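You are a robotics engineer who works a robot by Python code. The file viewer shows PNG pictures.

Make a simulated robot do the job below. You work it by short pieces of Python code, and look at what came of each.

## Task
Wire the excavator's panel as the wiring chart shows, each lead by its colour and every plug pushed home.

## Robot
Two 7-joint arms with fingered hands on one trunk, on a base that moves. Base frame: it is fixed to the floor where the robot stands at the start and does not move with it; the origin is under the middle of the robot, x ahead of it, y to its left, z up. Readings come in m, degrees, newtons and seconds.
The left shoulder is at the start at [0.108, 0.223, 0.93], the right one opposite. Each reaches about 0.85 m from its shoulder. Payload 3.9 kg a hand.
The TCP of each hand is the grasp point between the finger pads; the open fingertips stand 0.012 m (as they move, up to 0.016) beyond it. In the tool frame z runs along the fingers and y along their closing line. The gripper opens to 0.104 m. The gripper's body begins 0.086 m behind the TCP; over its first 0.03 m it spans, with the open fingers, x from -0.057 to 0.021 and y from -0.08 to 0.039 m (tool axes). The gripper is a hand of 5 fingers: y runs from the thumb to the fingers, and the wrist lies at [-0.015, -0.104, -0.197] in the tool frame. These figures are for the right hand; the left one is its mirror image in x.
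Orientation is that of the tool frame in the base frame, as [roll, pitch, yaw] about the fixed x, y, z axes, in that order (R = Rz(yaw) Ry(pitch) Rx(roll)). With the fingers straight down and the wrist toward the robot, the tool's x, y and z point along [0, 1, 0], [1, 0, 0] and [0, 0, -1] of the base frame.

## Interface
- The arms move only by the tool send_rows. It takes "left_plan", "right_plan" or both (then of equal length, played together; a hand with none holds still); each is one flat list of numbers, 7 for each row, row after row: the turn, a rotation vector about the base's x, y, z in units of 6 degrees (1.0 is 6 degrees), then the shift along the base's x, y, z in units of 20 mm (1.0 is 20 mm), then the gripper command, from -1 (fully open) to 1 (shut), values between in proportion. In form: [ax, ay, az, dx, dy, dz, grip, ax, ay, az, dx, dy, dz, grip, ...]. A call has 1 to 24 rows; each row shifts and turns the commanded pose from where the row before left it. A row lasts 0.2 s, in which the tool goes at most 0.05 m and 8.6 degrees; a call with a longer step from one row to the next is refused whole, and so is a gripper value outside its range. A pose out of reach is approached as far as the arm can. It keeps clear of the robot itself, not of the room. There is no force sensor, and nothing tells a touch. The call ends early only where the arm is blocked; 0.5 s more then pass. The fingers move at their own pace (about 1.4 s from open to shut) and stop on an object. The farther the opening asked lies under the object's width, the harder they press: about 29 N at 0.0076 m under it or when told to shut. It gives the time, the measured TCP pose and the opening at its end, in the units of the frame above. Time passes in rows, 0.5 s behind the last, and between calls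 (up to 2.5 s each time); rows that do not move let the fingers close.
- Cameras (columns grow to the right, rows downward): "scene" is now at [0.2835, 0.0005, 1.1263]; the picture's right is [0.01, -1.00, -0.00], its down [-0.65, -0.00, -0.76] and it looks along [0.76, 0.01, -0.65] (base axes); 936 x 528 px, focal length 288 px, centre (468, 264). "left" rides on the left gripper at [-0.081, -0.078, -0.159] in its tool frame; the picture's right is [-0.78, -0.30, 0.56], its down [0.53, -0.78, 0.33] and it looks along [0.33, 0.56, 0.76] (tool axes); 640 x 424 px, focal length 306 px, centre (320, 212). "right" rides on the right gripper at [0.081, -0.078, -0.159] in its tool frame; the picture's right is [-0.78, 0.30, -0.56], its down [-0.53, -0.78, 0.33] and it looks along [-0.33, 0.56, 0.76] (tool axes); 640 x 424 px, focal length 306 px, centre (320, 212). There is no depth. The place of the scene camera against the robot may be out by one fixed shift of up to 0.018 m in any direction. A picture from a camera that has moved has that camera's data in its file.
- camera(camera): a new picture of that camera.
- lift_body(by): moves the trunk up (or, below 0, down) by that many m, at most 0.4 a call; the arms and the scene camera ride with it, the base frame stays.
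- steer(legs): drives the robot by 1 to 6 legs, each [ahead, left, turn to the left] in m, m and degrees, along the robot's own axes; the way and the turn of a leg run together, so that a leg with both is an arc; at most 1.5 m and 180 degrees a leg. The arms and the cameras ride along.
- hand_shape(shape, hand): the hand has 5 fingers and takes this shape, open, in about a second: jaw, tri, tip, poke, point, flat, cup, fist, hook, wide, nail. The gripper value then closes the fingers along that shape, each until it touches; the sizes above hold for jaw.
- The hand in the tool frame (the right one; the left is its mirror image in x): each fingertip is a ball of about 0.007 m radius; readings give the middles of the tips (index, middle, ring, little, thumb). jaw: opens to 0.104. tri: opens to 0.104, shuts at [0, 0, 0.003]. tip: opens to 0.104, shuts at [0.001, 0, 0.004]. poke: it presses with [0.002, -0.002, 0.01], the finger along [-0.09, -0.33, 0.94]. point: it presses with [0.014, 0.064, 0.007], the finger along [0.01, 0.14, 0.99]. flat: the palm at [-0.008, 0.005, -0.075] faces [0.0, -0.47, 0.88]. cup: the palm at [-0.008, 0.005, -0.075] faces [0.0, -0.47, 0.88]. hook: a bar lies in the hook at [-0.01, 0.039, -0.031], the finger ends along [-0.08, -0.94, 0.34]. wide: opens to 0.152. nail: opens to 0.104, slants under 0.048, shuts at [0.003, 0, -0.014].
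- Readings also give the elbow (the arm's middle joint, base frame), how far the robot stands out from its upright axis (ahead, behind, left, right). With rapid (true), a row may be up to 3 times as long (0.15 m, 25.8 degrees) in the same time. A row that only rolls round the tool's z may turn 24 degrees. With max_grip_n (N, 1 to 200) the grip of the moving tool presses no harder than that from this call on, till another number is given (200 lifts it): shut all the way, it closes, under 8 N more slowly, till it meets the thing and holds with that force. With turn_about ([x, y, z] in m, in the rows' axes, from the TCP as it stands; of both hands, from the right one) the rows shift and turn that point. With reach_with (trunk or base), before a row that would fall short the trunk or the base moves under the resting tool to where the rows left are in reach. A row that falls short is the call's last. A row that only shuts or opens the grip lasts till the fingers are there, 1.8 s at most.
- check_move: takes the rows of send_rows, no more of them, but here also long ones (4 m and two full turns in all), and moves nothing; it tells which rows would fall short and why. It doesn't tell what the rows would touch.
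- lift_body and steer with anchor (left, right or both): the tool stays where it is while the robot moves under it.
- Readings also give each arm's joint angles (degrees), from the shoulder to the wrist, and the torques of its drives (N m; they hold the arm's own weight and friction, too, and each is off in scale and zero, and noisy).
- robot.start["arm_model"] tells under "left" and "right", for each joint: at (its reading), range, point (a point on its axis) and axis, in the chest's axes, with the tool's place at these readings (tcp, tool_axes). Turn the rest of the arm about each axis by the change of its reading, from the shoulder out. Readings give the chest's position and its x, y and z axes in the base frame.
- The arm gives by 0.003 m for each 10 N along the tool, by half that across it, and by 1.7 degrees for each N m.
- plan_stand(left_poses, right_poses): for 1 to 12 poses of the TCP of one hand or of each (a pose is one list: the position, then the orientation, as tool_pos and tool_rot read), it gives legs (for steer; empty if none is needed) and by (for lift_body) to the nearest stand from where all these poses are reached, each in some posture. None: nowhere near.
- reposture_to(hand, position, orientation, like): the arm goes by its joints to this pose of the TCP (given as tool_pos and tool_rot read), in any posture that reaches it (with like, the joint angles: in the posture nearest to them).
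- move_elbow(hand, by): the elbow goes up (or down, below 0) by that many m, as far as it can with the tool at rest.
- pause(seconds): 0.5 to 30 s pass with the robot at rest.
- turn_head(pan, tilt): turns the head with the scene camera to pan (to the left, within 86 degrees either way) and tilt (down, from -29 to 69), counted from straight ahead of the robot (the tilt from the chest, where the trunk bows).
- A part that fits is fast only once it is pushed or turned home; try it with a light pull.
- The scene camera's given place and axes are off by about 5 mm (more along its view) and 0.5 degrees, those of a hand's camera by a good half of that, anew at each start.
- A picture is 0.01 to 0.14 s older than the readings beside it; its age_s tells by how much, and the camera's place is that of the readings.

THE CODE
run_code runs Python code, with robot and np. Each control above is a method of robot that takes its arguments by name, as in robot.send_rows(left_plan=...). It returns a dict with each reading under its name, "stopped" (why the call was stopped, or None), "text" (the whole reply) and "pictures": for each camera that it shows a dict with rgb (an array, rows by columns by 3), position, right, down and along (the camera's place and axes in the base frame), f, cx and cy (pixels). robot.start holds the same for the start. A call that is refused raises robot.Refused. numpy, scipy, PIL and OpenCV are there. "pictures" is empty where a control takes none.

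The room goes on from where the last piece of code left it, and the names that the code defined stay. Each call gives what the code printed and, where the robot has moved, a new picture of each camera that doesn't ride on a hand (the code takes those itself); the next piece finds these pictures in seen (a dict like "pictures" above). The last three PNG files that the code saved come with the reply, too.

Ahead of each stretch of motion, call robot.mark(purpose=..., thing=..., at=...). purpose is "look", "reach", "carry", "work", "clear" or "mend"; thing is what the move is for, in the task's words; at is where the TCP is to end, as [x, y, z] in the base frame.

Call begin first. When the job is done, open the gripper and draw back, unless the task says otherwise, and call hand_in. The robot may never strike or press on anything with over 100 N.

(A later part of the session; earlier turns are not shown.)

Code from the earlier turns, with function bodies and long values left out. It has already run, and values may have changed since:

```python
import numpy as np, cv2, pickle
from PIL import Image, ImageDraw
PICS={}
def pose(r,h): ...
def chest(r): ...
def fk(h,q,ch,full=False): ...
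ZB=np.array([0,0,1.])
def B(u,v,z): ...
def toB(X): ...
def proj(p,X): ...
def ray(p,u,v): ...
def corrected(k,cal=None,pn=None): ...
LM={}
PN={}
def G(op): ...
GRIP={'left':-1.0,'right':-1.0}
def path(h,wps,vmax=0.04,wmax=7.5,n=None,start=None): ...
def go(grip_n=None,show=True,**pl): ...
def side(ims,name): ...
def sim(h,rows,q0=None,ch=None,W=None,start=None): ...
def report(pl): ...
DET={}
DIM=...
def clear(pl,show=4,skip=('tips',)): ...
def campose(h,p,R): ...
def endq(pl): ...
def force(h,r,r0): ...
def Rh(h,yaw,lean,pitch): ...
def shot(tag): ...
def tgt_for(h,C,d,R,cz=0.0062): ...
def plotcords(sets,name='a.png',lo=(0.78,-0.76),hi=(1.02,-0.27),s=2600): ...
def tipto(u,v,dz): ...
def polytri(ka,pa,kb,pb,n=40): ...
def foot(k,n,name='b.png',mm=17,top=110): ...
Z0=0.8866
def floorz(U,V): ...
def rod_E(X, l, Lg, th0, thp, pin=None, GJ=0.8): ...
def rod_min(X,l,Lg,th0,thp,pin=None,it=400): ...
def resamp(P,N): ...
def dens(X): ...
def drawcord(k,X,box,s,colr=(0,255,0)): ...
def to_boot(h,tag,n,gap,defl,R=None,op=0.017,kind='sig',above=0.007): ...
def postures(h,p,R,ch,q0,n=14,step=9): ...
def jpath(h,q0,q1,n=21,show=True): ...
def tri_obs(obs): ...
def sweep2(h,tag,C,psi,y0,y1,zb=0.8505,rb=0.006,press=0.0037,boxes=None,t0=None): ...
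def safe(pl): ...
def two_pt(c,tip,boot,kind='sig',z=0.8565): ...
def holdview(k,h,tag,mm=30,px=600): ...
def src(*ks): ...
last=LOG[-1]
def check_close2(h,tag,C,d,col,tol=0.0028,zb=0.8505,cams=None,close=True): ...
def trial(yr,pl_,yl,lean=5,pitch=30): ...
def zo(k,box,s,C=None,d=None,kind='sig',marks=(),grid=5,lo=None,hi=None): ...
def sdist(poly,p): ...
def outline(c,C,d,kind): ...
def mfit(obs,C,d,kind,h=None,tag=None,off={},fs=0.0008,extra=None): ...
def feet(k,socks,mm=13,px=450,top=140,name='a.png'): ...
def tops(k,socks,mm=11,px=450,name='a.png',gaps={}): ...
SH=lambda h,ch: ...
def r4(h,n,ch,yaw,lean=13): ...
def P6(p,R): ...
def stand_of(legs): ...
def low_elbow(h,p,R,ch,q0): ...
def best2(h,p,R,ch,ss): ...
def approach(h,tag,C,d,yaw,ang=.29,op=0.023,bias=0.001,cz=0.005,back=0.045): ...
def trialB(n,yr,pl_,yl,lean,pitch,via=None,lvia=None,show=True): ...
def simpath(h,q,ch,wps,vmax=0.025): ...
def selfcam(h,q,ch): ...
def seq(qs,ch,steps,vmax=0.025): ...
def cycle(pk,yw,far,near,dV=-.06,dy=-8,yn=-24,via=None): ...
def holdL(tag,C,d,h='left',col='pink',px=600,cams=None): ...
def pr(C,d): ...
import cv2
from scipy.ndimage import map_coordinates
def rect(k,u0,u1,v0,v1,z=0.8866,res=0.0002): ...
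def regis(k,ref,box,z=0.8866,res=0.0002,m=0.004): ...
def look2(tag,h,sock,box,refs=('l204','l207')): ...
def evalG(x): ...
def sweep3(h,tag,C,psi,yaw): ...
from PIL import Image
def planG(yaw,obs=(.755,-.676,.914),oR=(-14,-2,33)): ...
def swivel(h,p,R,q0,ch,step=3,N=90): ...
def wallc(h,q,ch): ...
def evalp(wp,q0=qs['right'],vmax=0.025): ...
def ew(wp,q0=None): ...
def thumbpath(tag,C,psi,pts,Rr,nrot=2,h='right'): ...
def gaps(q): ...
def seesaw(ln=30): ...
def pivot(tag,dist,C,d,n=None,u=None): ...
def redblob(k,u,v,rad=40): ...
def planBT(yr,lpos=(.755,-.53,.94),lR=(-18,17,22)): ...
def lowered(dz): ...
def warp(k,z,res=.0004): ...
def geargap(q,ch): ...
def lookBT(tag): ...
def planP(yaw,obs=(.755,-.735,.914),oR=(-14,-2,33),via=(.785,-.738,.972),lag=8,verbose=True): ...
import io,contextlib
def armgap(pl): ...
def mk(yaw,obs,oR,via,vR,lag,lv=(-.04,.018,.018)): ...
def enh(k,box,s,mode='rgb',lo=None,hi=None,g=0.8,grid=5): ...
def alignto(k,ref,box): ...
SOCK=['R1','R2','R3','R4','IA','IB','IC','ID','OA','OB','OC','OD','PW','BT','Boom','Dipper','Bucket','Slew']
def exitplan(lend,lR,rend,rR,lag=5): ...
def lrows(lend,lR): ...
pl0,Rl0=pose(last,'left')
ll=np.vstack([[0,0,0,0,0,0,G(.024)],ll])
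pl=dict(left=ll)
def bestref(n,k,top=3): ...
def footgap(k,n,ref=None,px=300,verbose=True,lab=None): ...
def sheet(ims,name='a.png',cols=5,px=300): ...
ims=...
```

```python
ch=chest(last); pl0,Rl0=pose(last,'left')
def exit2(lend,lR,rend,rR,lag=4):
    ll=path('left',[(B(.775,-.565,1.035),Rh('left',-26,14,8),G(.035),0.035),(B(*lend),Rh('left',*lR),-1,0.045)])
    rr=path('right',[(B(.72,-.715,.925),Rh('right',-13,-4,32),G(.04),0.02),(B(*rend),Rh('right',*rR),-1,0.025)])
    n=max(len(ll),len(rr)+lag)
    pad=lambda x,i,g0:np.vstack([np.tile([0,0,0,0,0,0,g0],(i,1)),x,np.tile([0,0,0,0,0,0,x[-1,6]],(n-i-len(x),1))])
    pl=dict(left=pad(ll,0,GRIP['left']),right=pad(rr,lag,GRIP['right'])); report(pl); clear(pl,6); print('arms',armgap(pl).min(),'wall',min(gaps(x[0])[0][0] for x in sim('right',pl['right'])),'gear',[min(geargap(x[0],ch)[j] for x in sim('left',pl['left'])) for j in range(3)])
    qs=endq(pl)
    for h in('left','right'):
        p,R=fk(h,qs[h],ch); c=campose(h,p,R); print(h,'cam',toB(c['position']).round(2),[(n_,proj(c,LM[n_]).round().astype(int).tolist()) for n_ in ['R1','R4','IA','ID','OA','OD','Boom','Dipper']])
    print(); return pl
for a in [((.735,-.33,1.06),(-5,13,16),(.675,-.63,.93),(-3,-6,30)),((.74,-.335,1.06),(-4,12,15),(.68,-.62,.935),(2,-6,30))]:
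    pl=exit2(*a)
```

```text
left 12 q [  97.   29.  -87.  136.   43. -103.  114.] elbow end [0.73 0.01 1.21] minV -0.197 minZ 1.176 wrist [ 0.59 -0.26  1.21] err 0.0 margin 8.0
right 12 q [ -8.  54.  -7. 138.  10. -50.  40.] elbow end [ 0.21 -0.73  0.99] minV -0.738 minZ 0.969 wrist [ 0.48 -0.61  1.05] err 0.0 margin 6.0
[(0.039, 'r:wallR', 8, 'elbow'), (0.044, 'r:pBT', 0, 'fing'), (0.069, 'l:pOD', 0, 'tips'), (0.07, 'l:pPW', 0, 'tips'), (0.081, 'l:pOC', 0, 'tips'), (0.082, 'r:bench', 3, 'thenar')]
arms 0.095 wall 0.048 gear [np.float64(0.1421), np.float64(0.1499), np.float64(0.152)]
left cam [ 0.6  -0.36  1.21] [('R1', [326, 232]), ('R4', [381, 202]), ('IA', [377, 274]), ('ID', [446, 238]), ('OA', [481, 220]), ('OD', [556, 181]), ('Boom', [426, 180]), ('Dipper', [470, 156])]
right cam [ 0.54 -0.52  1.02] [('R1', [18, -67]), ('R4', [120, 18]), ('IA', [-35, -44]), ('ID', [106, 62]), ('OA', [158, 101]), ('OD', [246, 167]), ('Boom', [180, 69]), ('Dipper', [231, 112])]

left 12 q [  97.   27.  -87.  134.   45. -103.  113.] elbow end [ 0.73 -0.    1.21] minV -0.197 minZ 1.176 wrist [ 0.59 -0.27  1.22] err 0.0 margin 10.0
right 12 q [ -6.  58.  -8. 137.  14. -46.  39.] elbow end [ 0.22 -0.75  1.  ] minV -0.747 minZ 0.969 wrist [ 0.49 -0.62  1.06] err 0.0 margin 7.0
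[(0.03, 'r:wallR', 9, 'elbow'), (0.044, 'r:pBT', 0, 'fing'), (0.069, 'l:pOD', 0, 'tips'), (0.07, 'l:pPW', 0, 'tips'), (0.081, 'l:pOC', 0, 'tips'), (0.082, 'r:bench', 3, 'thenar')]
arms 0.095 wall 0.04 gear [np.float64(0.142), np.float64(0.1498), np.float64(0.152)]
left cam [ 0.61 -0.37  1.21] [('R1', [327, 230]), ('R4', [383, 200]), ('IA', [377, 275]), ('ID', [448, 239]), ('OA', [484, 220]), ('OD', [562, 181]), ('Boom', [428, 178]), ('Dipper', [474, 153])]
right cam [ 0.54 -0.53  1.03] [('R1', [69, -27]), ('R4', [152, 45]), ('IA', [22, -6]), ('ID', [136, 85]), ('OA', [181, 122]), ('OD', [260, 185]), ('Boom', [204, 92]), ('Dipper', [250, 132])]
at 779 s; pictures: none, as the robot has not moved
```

```python
pl=exit2((.735,-.33,1.06),(-4,12,15),(.68,-.612,.935),(5,-6,30))
if safe(pl):
    robot.mark(purpose='clear',thing='the wired panel',at=B(.735,-.33,1.06).round(4).tolist())
    r=go(**pl); shot('312')
    Image.fromarray(PICS['l312']['rgb']).resize((1600,1060),Image.BICUBIC).save('a.png'); Image.fromarray(PICS['r312']['rgb']).resize((1600,1060),Image.BICUBIC).save('b.png')
```

```text
left 12 q [  97.   28.  -87.  135.   45. -104.  114.] elbow end [0.73 0.   1.21] minV -0.197 minZ 1.176 wrist [ 0.59 -0.26  1.22] err 0.0 margin 9.0
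right 12 q [ -6.  59.  -9. 137.  17. -44.  38.] elbow end [ 0.22 -0.75  1.01] minV -0.752 minZ 0.969 wrist [ 0.49 -0.62  1.06] err 0.0 margin 7.0
[(0.025, 'r:wallR', 10, 'elbow'), (0.044, 'r:pBT', 0, 'fing'), (0.069, 'l:pOD', 0, 'tips'), (0.07, 'l:pPW', 0, 'tips'), (0.081, 'l:pOC', 0, 'tips'), (0.082, 'r:bench', 3, 'thenar')]
arms 0.095 wall 0.035 gear [np.float64(0.1421), np.float64(0.1499), np.float64(0.152)]
left cam [ 0.61 -0.37  1.21] [('R1', [329, 227]), ('R4', [385, 197]), ('IA', [379, 270]), ('ID', [450, 234]), ('OA', [485, 216]), ('OD', [563, 176]), ('Boom', [430, 175]), ('Dipper', [475, 150])]
right cam [ 0.53 -0.53  1.03] [('R1', [99, -7]), ('R4', [173, 60]), ('IA', [56, 12]), ('ID', [157, 97]), ('OA', [198, 132]), ('OD', [272, 194]), ('Boom', [220, 104]), ('Dipper', [263, 143])]

safe
t 782.4 stopped None base [0.3949, -0.1463, 2.2] chest [0.3779, -0.149, 1.1798]
  left [0.8007, -0.0964, 1.0605] [164.4, 11.8, 100.2] open 0.0973 q [97.9, 27.4, -86.7, 134.7, 45.5, -103.7, 114.3] elbow [0.7002, 0.22, 1.2101]
  right [0.8325, -0.3812, 0.9356] [149.7, 5.4, 109.2] open 0.0975 q [-5.1, 59.6, -9.1, 136.6, 16.8, -44.0, 37.6] elbow [0.4344, -0.65, 1.0082]
at 783 s; pictures: scene, a.png, b.png
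```

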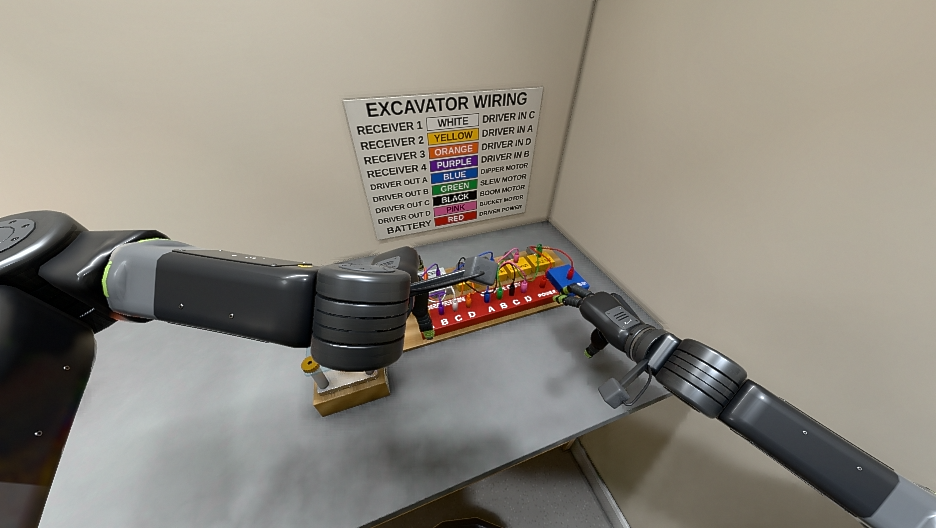

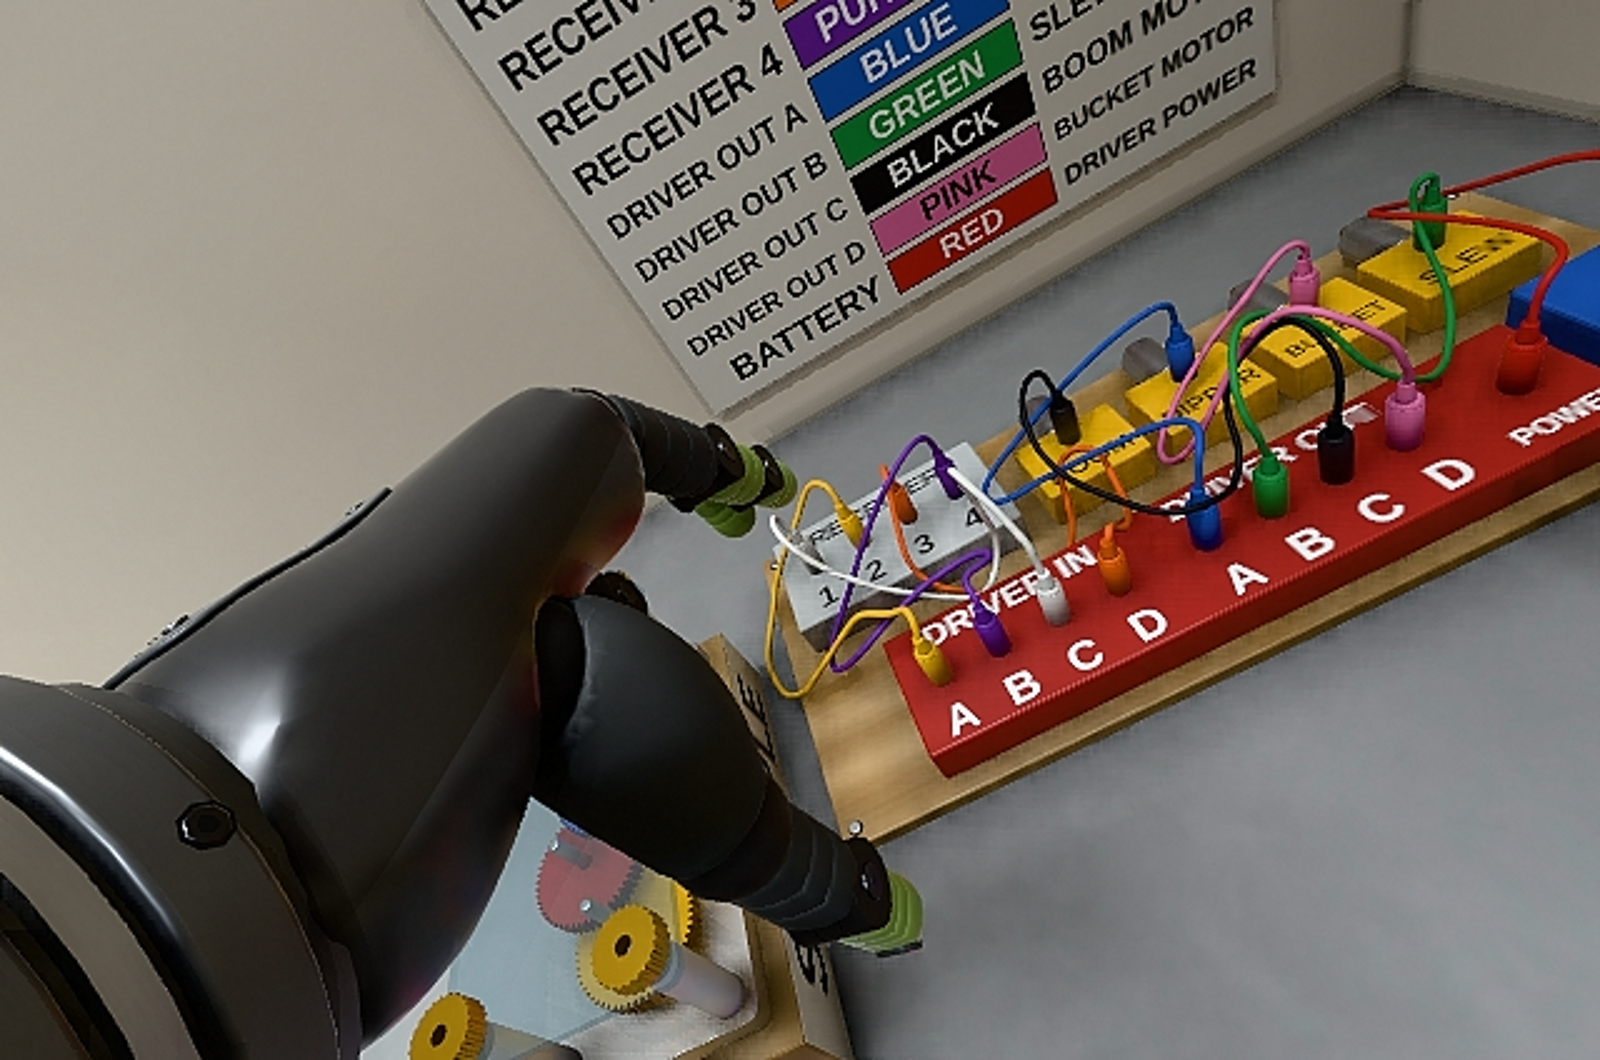

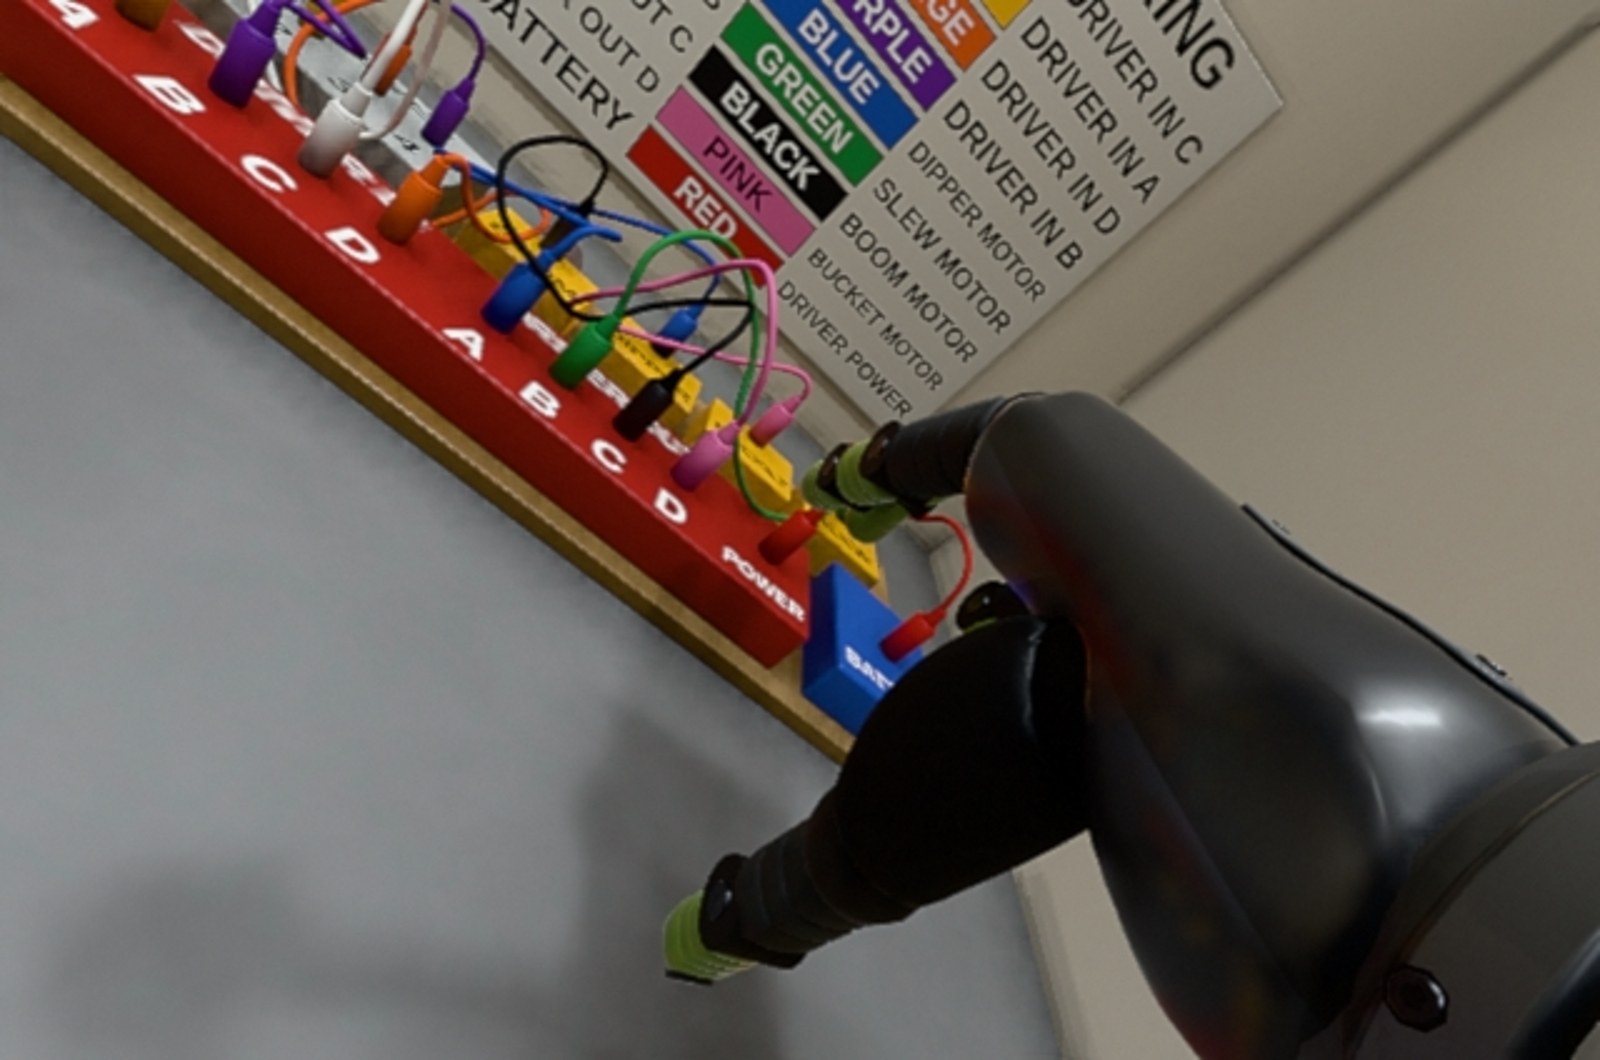

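```python
ims=[footgap('r312',n,lab=(-0.036,-0.016)) for n in ['IA','IB','IC','ID','OA','OB','OC','OD','PW']]+[footgap('r312','R4')]
ims+=[footgap('l312',n) for n in ['R1','R2','R3','R4','Boom','Dipper']]+[footgap('l312',n,lab=(-0.036,-0.016)) for n in ['IA','IB','IC','ID']]
sheet(ims)
enh('l312',(500,120,600,200),10,hi=230).save('b.png')
```

```text
IA r312 ref r43 ncc 0.98 shift [-0.875  0.   ] gap mm 0.4 mm/px 1.3
IB r312 ref r42 ncc 0.98 shift [-0.875  0.   ] gap mm 0.6 mm/px 1.3
IC r312 ref r42 ncc 0.97 shift [-0.875  0.   ] gap mm 0.4 mm/px 1.2
ID r312 ref r40 ncc 0.98 shift [-0.75   0.125] gap mm 0.2 mm/px 1.2
OA r312 ref r52 ncc 0.97 shift [-0.5    0.125] gap mm 0.8 mm/px 1.2
OB r312 ref r197 ncc 0.99 shift [-0.375  0.375] gap mm 0.6 mm/px 1.2
OC r312 ref r195 ncc 0.98 shift [-0.375  0.375] gap mm 1.2 mm/px 1.2
OD r312 ref r54 ncc 0.95 shift [-0.375  0.25 ] gap mm -3.6 mm/px 1.2
PW r312 ref r273 ncc 0.97 shift [-0.5   0.25] gap mm 0.2 mm/px 1.2
R4 r312 ref r42 ncc 0.45 shift [-1.  0.] gap mm 0.8 mm/px 1.6
R1 l312 ref r103 ncc 0.73 shift [0.25 0.5 ] gap mm 0.7 mm/px 2.1
R2 l312 ref r72 ncc 0.37 shift [0.    0.875] gap mm 1.2 mm/px 2.1
R3 l312 ref r71 ncc 0.64 shift [0.75 0.25] gap mm 0.7 mm/px 2.1
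R4 l312 ref r136 ncc 0.58 shift [0.625 0.5  ] gap mm 0.6 mm/px 2.1
Boom l312 ref l143 ncc 0.54 shift [0.375 0.25 ] gap mm 0.2 mm/px 2.1
Dipper l312 ref l43 ncc 0.43 shift [0.625 0.625] gap mm 1.4 mm/px 2.1
IA l312 ref r43 ncc 0.98 shift [0.375 0.75 ] gap mm -0.0 mm/px 2.2
IB l312 ref l110 ncc 0.98 shift [0.625 1.125] gap mm 1.1 mm/px 2.2
IC l312 ref l44 ncc 0.99 shift [0.75  0.875] gap mm -0.0 mm/px 2.2
ID l312 ref l48 ncc 0.99 shift [0.75  0.875] gap mm -0.0 mm/px 2.2
at 783 s; pictures: a.png, b.png
```

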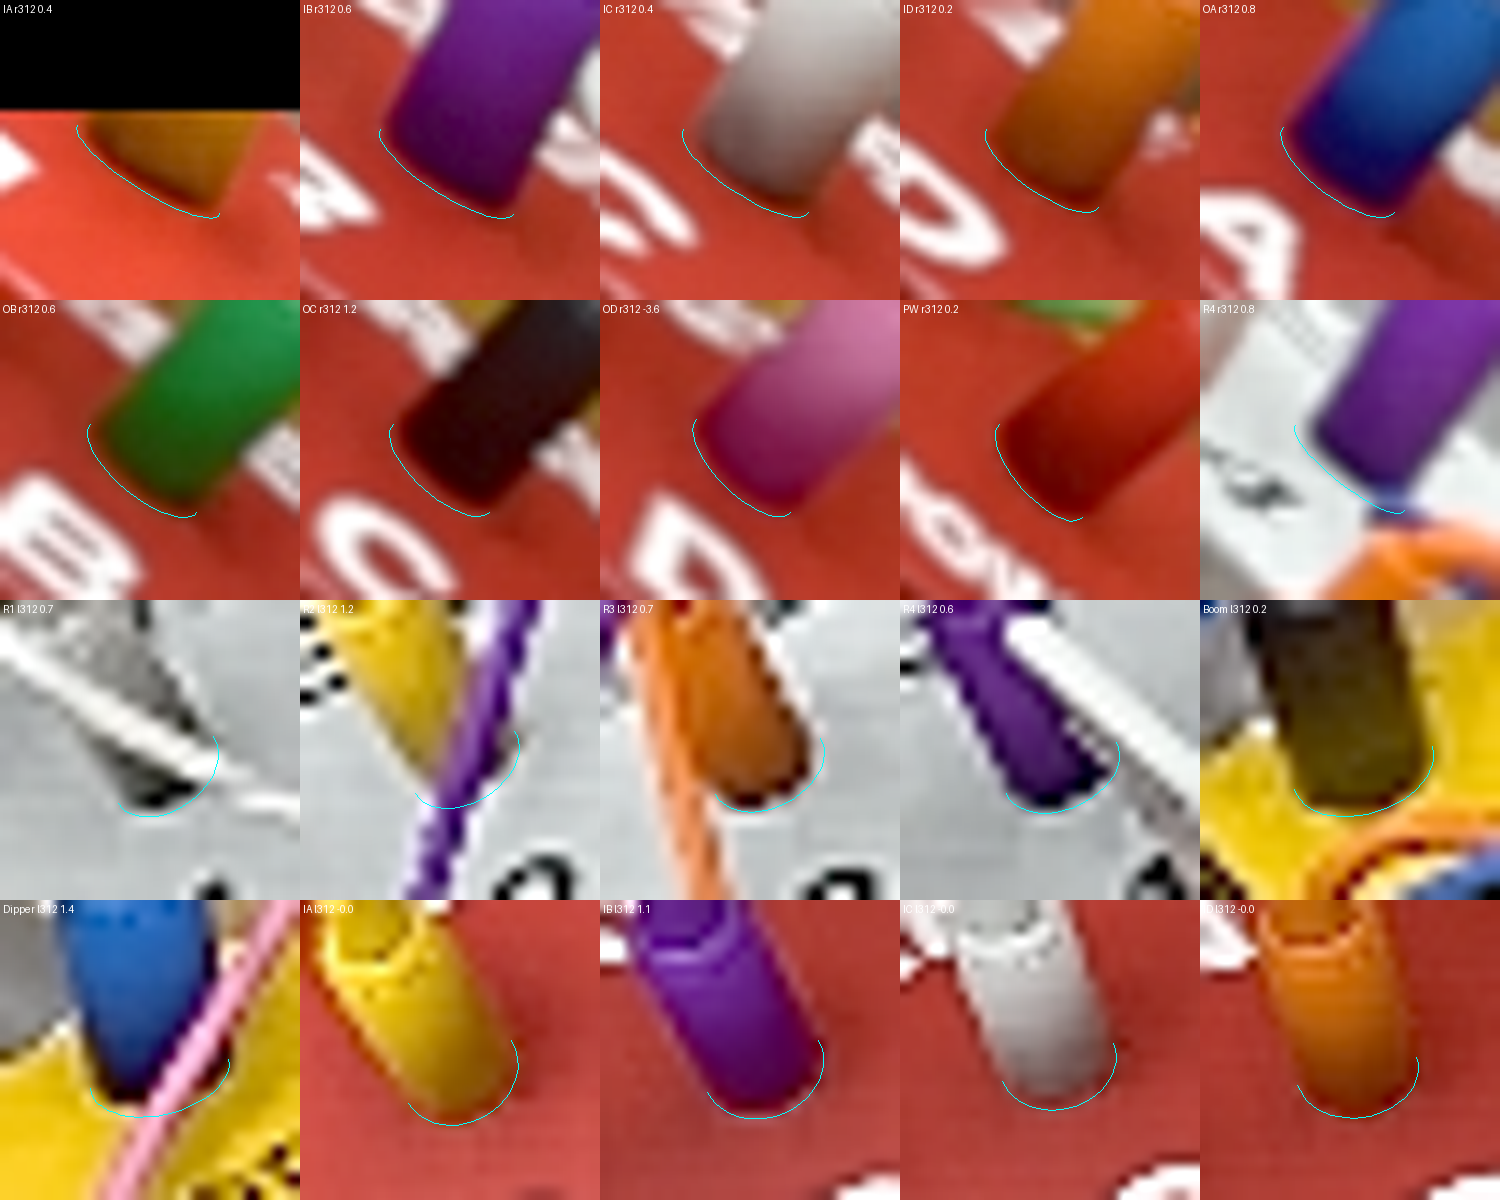

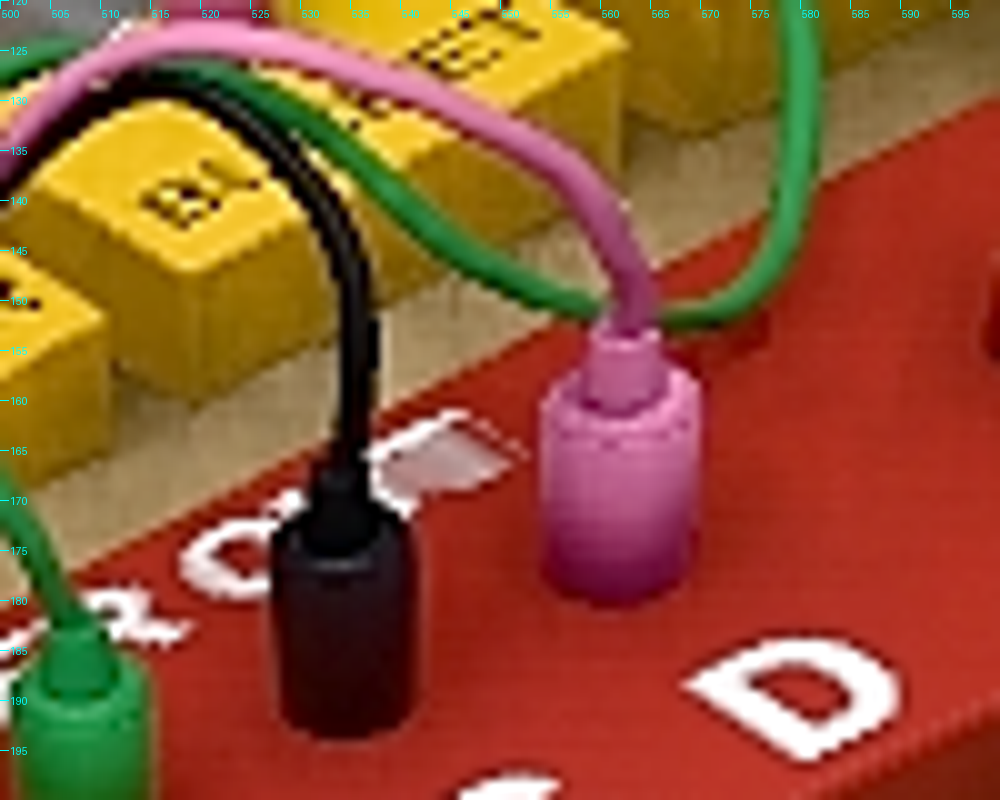

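```python
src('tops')
def closeups(n,kmin=0,top=8):
    o=[]
    for k,p in PICS.items():
        if k[0] not in 'lr' or not k[1:].isdigit() or int(k[1:])<kmin: continue
        c=corrected(k); v=LM[n]-c['position']
        if v@c['along']<0.05: continue
        u,w=proj(c,LM[n])
        if not(20<u<620 and 30<w<400): continue
        dist=np.linalg.norm(v); el=np.arcsin(-v[2]/dist); o.append((round(float(dist/np.cos(el)/0.306),2),k))
    return sorted(o)[:top]
for n in ['Dipper','OC','R2','R1','R3','R4','Boom']: print(n,closeups(n,200,14))
```

```text
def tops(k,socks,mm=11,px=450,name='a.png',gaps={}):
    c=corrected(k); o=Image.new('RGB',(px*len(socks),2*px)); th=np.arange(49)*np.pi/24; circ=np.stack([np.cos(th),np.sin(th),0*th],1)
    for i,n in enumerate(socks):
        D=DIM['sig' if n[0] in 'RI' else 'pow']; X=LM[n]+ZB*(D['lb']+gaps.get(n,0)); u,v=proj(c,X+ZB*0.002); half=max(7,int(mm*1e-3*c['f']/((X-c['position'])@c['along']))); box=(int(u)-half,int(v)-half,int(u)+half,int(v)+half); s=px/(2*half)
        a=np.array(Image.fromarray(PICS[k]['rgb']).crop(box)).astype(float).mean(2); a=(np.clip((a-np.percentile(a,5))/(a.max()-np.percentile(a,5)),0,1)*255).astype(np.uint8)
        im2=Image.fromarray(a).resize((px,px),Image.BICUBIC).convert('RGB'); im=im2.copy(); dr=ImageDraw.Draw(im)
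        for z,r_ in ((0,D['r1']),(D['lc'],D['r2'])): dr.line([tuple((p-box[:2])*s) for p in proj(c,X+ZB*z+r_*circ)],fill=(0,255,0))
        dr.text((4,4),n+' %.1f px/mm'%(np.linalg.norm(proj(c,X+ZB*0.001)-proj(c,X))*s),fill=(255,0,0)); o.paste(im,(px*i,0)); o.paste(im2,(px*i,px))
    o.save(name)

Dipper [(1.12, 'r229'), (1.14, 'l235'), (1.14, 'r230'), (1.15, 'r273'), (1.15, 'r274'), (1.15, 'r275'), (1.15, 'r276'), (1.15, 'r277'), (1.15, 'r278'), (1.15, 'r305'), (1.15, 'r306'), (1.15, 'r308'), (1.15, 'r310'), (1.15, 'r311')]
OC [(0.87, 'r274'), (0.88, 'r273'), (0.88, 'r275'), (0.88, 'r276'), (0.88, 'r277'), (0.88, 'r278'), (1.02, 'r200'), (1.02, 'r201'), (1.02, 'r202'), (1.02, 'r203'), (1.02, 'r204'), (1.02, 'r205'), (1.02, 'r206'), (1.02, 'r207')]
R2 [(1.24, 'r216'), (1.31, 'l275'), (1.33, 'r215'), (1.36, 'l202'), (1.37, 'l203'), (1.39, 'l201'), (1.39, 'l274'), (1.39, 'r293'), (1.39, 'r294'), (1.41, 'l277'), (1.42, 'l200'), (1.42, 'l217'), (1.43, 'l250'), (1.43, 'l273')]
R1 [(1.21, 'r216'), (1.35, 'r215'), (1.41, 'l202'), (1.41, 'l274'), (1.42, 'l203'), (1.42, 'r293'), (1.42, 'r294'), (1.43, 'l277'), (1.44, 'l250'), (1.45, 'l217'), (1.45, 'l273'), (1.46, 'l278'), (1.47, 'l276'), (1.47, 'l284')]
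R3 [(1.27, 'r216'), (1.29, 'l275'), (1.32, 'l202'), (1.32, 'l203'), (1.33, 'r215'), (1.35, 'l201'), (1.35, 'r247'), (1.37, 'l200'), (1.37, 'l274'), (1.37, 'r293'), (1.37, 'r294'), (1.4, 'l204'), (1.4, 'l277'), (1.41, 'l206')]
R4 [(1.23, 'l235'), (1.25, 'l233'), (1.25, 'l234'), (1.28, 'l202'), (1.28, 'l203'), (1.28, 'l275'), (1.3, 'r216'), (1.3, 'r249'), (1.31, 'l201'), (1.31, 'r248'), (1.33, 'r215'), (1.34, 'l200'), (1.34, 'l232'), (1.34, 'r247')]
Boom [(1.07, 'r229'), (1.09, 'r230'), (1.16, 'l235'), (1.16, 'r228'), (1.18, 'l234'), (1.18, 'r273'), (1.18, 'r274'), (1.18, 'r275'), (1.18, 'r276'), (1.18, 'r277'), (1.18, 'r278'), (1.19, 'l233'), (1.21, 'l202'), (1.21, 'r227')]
at 783 s; pictures: none, as the robot has not moved
```

```python
ims=[]
for n,ks in [('Dipper',['r229','l235','r273','l285','r295']),('OC',['r274','r278','l285','r297','r293']),('Boom',['r229','l235','r274','r295','r293']),('R2',['r216','l275','r293','r294','l284']),('R1',['r216','l274','r293','r294','l284'])]:
    for k in ks:
        try:
            im=footgap(k,n,lab=(-0.036,-0.014) if n=='OC' else None)
        except Exception as e:
            im=None; print(n,k,'fail')
        ims.append(im or Image.new('RGB',(300,300)))
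sheet(ims)
```

```text
Dipper r229 ref l43 ncc 0.77 shift [-0.375  0.25 ] gap mm 1.5 mm/px 1.1
Dipper l235 ref l42 ncc 0.07 shift [ 1.5  -5.75] gap mm 3.3 mm/px 1.1
Dipper r273 ref l43 ncc 0.25 shift [0. 0.] gap mm 0.8 mm/px 1.2
Dipper l285 ref l43 ncc 0.39 shift [-0.25  0.  ] gap mm 1.1 mm/px 1.5
Dipper r295 ref l42 ncc 0.57 shift [ 0.25  -0.125] gap mm 0.9 mm/px 1.4
OC r274 ref r57 ncc 0.99 shift [0.875 0.5  ] gap mm 1.0 mm/px 0.9
OC r278 ref r57 ncc 0.99 shift [-0.25   0.375] gap mm 1.3 mm/px 0.9
OC l285 ref l93 ncc 0.99 shift [ 0.25  -0.375] gap mm 0.8 mm/px 1.2
OC r297 ref r77 ncc 0.99 shift [-0.25  0.75] gap mm 1.2 mm/px 1.6
OC r293 ref l93 ncc 0.99 shift [0.5   0.125] gap mm 1.1 mm/px 1.2
Boom r229 ref r48 ncc 0.99 shift [-0.625 -0.125] gap mm -0.0 mm/px 1.1
Boom l235 ref l146 ncc 0.24 shift [-6.    4.25] gap mm -1.3 mm/px 1.2
Boom r274 ref l146 ncc 0.19 shift [6. 5.] gap mm -2.4 mm/px 1.2
Boom r293 ref l146 ncc 0.56 shift [0. 0.] gap mm 0.3 mm/px 1.3
R2 r216 ref r95 ncc 0.31 shift [5.375 2.625] gap mm 5.4 mm/px 1.2
R2 l275 ref r74 ncc 0.43 shift [-4.5  4.5] gap mm 5.2 mm/px 1.3
R2 r293 ref r71 ncc 0.57 shift [0.25 0.25] gap mm 0.8 mm/px 1.4
R2 r294 ref r71 ncc 0.59 shift [0.125 0.25 ] gap mm 0.7 mm/px 1.4
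R2 l284 ref r72 ncc 0.71 shift [ 0.125 -0.25 ] gap mm 0.6 mm/px 1.4
R1 r216 ref r95 ncc 0.77 shift [-0.125 -0.5  ] gap mm 0.4 mm/px 1.2
R1 l274 ref r71 ncc 0.43 shift [-5.5   -3.625] gap mm 4.0 mm/px 1.4
R1 r293 ref r103 ncc 0.29 shift [-1.375  5.75 ] gap mm 1.5 mm/px 1.4
R1 r294 ref r103 ncc 0.34 shift [-1.625  6.   ] gap mm 1.8 mm/px 1.4
R1 l284 ref r103 ncc 0.53 shift [ 5.625 -5.625] gap mm -3.5 mm/px 1.5
at 783 s; pictures: a.png
```

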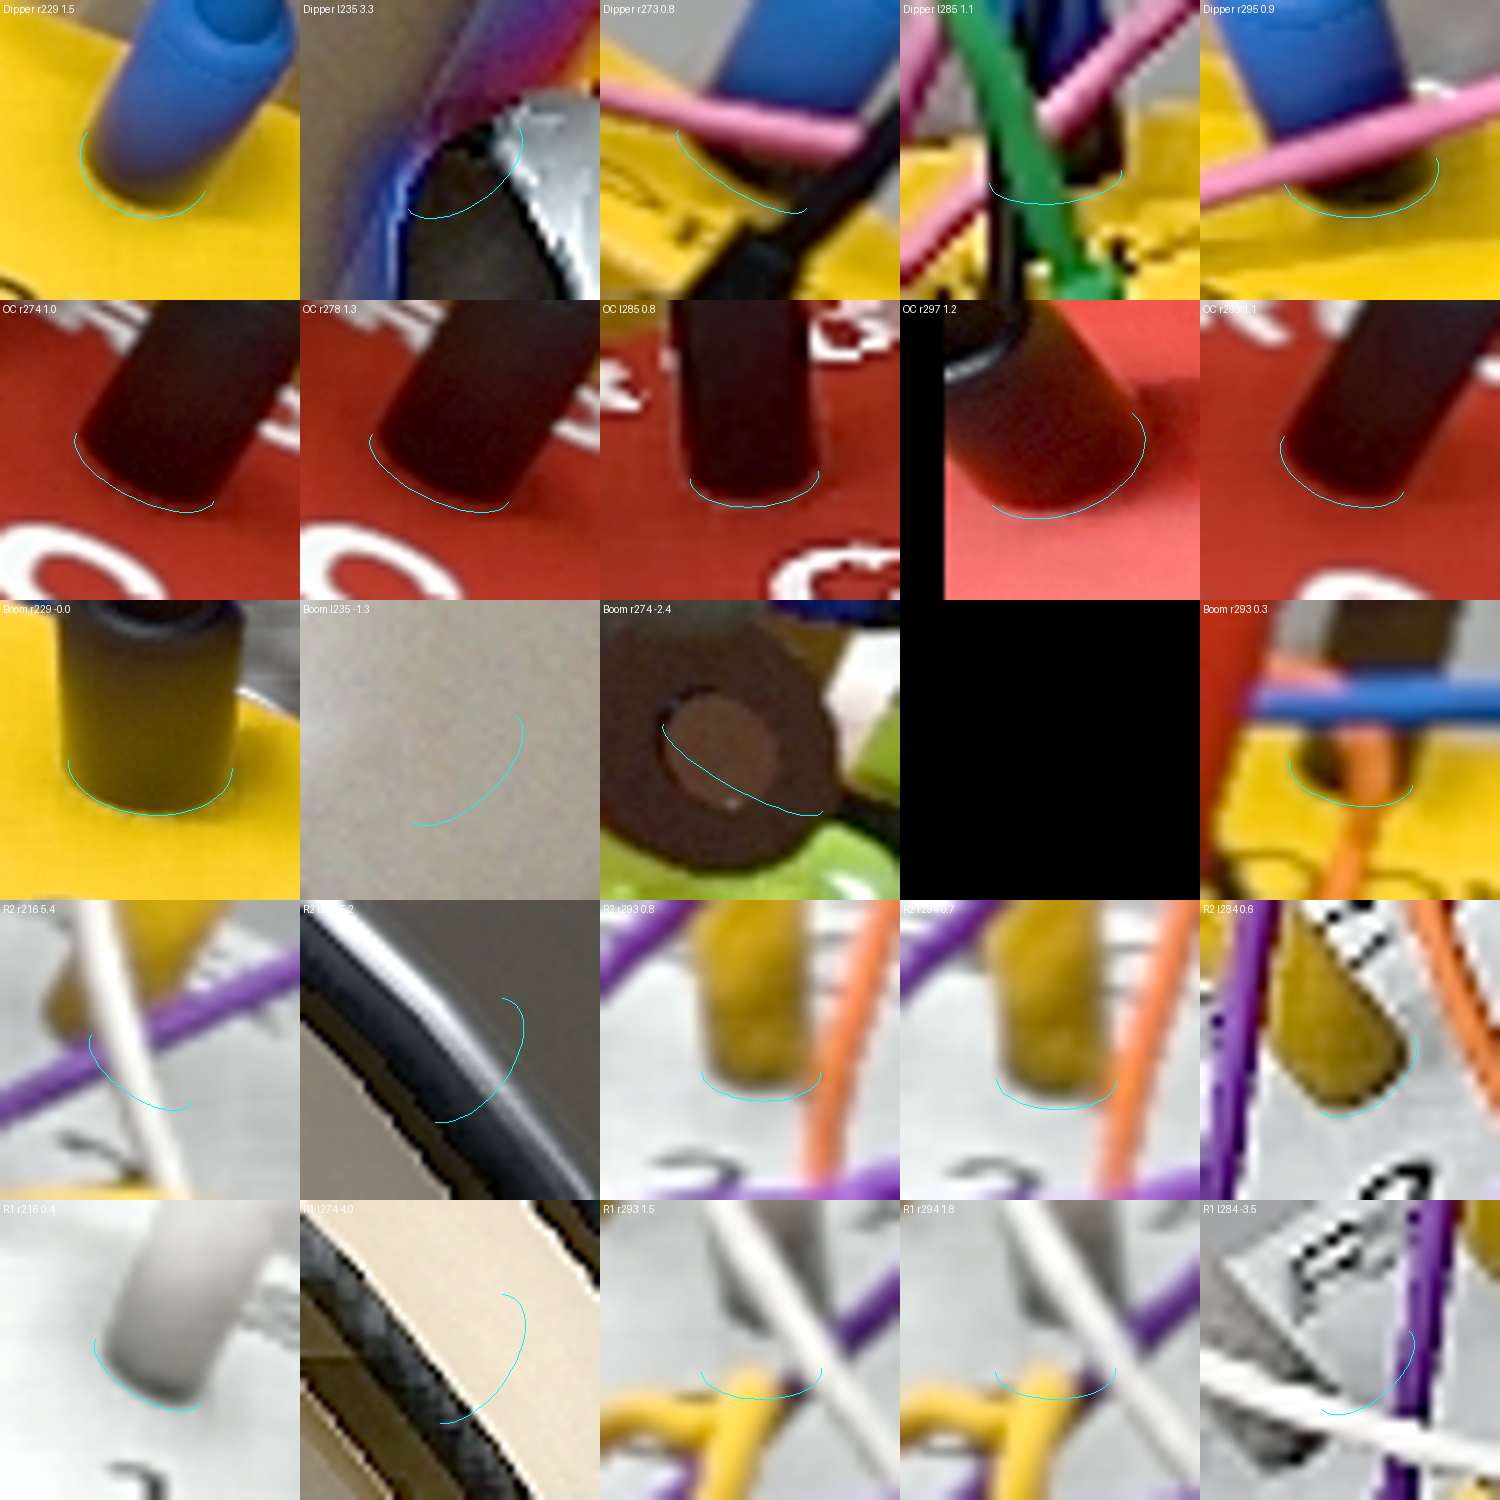

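```python
def upright(k,n,sh=(0,0),w=0.011,z0=-0.008,z1=0.044,res=0.00007,gain=None,Xr=None):
    c=corrected(k); X=LM[n] if Xr is None else Xr; v=c['position']-X; el=np.arctan2(v[2],np.hypot(v[0],v[1])); f=np.array([v[0],v[1],0]); f/=np.linalg.norm(f); s=np.cross(ZB,f)
    A,Z=np.meshgrid(np.arange(-w,w,res),np.arange(z1,z0,-res)); P=X+A[...,None]*s+Z[...,None]*ZB
    uv=proj(c,P.reshape(-1,3))+np.array(sh)-0.5; g=PICS[k]['rgb'].astype(float)
    a=np.stack([map_coordinates(g[...,j],[uv[:,1],uv[:,0]],order=3,mode='nearest').reshape(A.shape) for j in range(3)],2)
    a=(np.clip(a/(gain or np.percentile(a,97)),0,1)**0.55*255).astype(np.uint8); im=Image.fromarray(a); dr=ImageDraw.Draw(im); D=DIM['sig' if n[0] in 'RI' else 'pow']
    th=np.linspace(-np.pi/2,np.pi/2,25)
    def toP(Q):
        o=c['position']; t=((X-o)@f)/((Q-o)@f); W=o+(Q-o)*t[:,None]; return [(((x-X)@s+w)/res,(z1-(x-X)[2])/res) for x in W]
    for z,r_ in ((0,D['rb']),(D['lb'],D['r1']),(D['lb']+D['lc'],D['r2'])):
        q=toP(X+ZB*z+r_*(np.outer(np.cos(th),f)+np.outer(np.sin(th),s)))
        for p in q[::2]: dr.ellipse([p[0]-1,p[1]-1,p[0]+1,p[1]+1],fill=(0,255,255))
    dr.text((3,3),f'{n} {k} el{np.degrees(el):.0f}',fill=(255,255,255)); return im
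def regshift(k,n,lab):
    buf=io.StringIO()
    with contextlib.redirect_stdout(buf): footgap(k,n,lab=lab)
    t=buf.getvalue(); import re
    sh=[float(x) for x in re.search(r'shift \[(.*?)\]',t).group(1).split()]; print(t.strip()); return sh
row1=[upright('r312',n,regshift('r312',n,(-0.036,-0.016)),gain=(90 if n=='OC' else 200)) for n in ['OA','OB','OC','OD','PW']]
side(row1,'a.png')
row2=[upright('l285',n,regshift('l285',n,(-0.036,-0.016)),gain=(90 if n=='OC' else 200)) for n in ['OA','OB','OC','OD']]+[upright('r274','OC',regshift('r274','OC',(-0.036,-0.016)),gain=90)]
side(row2,'b.png')
```

```text
OA r312 ref r52 ncc 0.97 shift [-0.5    0.125] gap mm 0.8 mm/px 1.2
OB r312 ref r197 ncc 0.99 shift [-0.375  0.375] gap mm 0.6 mm/px 1.2
OC r312 ref r195 ncc 0.98 shift [-0.375  0.375] gap mm 1.2 mm/px 1.2
OD r312 ref r54 ncc 0.95 shift [-0.375  0.25 ] gap mm -3.6 mm/px 1.2
PW r312 ref r273 ncc 0.97 shift [-0.5   0.25] gap mm 0.2 mm/px 1.2
OA l285 ref l36 ncc 0.97 shift [ 0.375 -0.5  ] gap mm 0.7 mm/px 1.2
OB l285 ref l255 ncc 0.99 shift [ 0.375 -0.375] gap mm 0.3 mm/px 1.2
OC l285 ref l93 ncc 0.99 shift [ 0.25  -0.375] gap mm 0.8 mm/px 1.2
OD l285 ref l219 ncc 0.99 shift [ 0.25 -0.25] gap mm 0.6 mm/px 1.2
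OC r274 ref r57 ncc 0.99 shift [0.875 0.5  ] gap mm 1.0 mm/px 0.9
at 783 s; pictures: a.png, b.png
```

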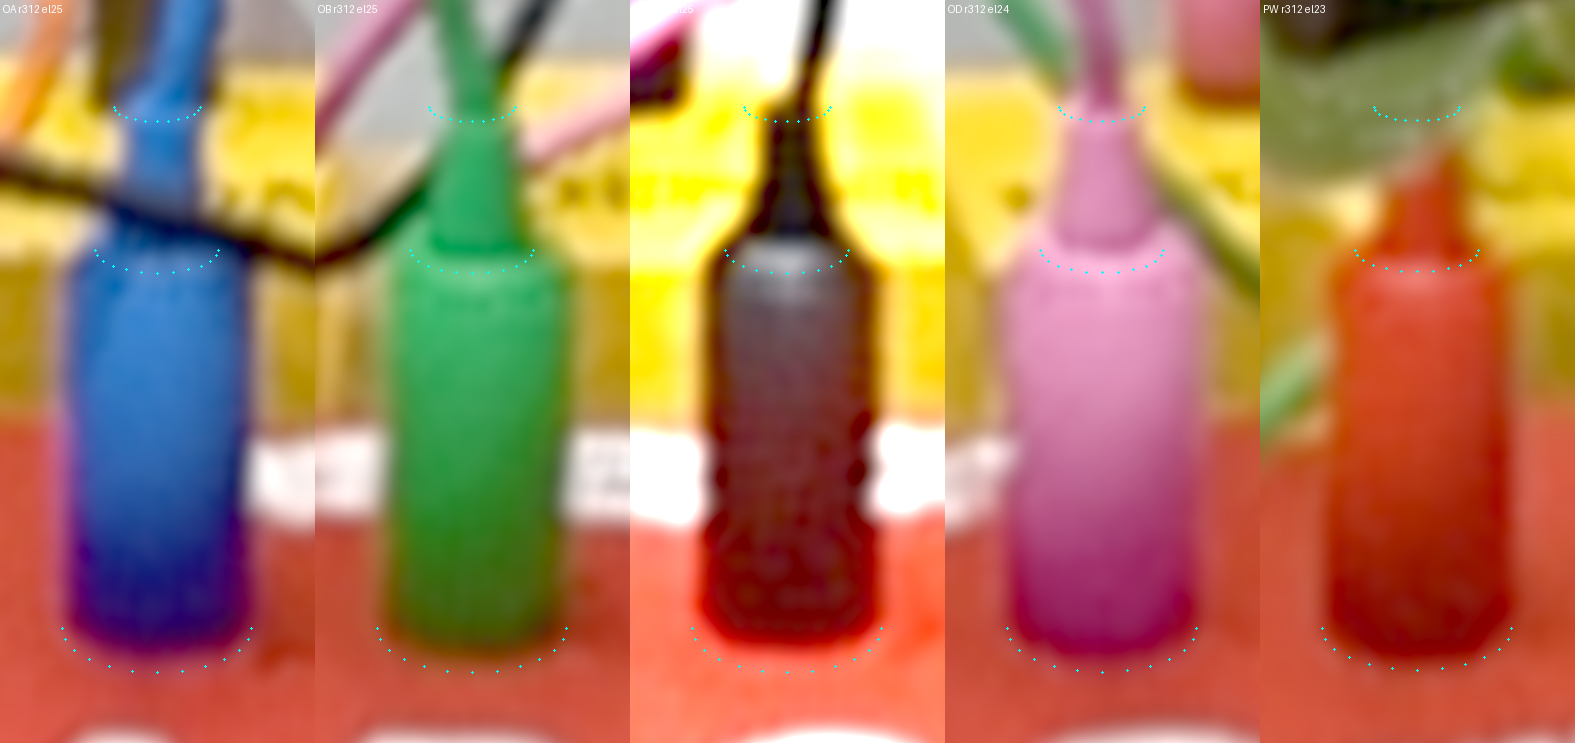

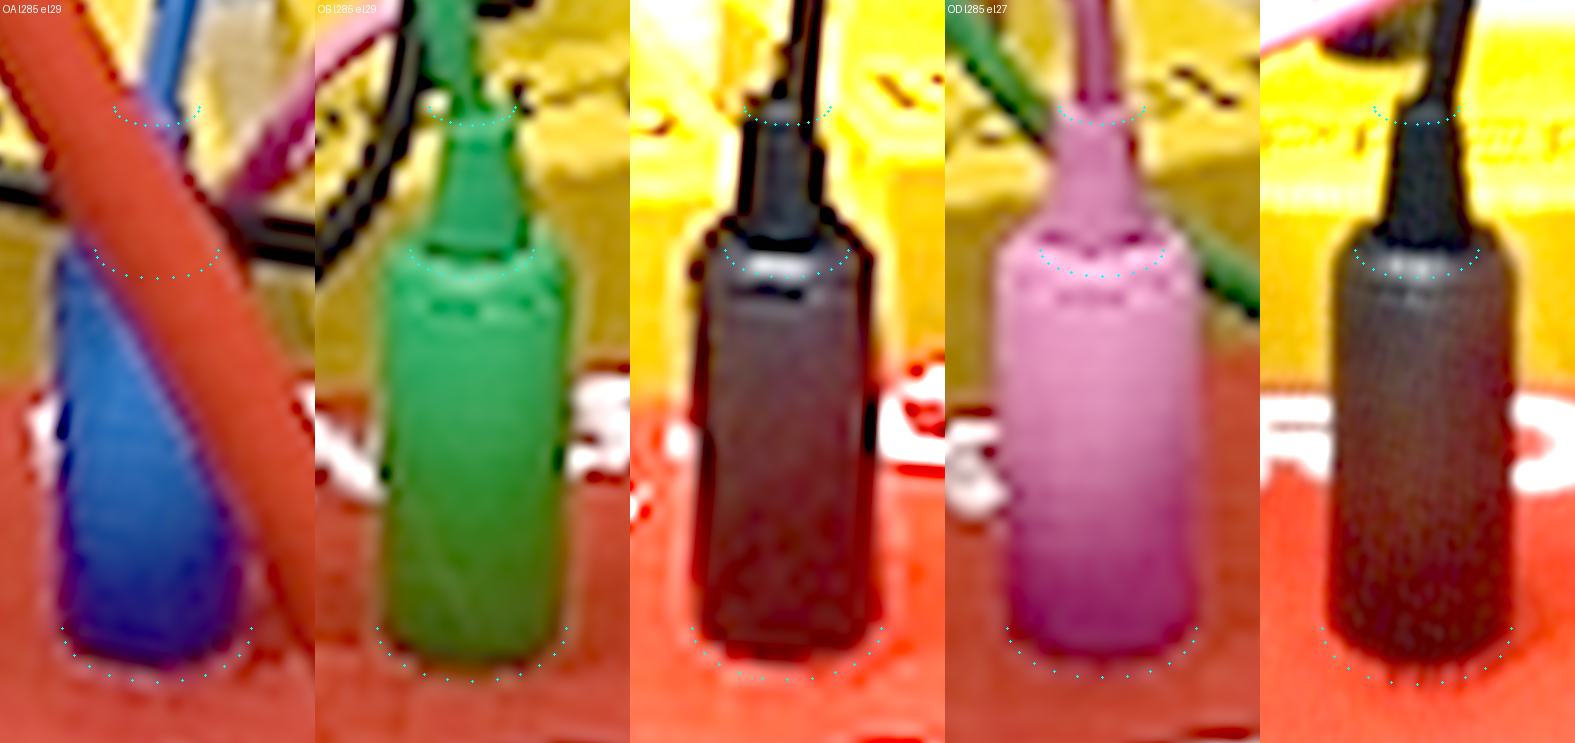

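```python
def series(n,kmin,kmax,lab=None,maxmm=1.7,minncc=0.7,nref=None):
    out=[]
    for k in PICS:
        if k[0] not in 'lr' or not k[1:].isdigit() or not(kmin<=int(k[1:])<=kmax): continue
        c=corrected(k); v=LM[n]-c['position']
        if v@c['along']<0.05: continue
        u,w=proj(c,LM[n])
        if not(20<u<620 and 30<w<400): continue
        dist=np.linalg.norm(v); el=np.arcsin(-v[2]/dist)
        if dist/np.cos(el)/0.306>maxmm: continue
        out.append(k)
    return out
last_empty={n:max(int(k[1:]) for k,d_ in DET.items() if n in d_ and k[1:].isdigit() and k[0]!='s') for n in SOCK}
print(last_empty)
for n in ['Dipper','OA','OC']:
    print(n,series(n,last_empty[n],last_empty[n]+14))
```

```text
{'R1': 167, 'R2': 98, 'R3': 71, 'R4': 136, 'IA': 109, 'IB': 140, 'IC': 170, 'ID': 76, 'OA': 52, 'OB': 273, 'OC': 199, 'OD': 232, 'PW': 305, 'BT': 298, 'Boom': 189, 'Dipper': 45, 'Bucket': 227, 'Slew': 267}
Dipper ['l45', 'r45', 'l46', 'r46', 'l47', 'r47', 'l48', 'r48', 'l49', 'r49', 'l50', 'r50', 'l51', 'r51', 'l52', 'r52', 'l53', 'r53', 'l54', 'r54', 'l55', 'r55', 'l56', 'r56', 'l57', 'r57', 'l58', 'r58']
OA ['l52', 'r52', 'l53', 'r53', 'l54', 'r54', 'l55', 'r55', 'l56', 'r56', 'l57', 'r57', 'l58', 'r58', 'r59', 'l63', 'l64', 'l65', 'r66']
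OC ['l199', 'r199', 'l200', 'r200', 'l201', 'r201', 'l202', 'r202', 'l203', 'r203', 'l204', 'r204', 'l205', 'r205', 'l206', 'r206', 'r207', 'r208', 'r213']
at 783 s; pictures: none, as the robot has not moved
```

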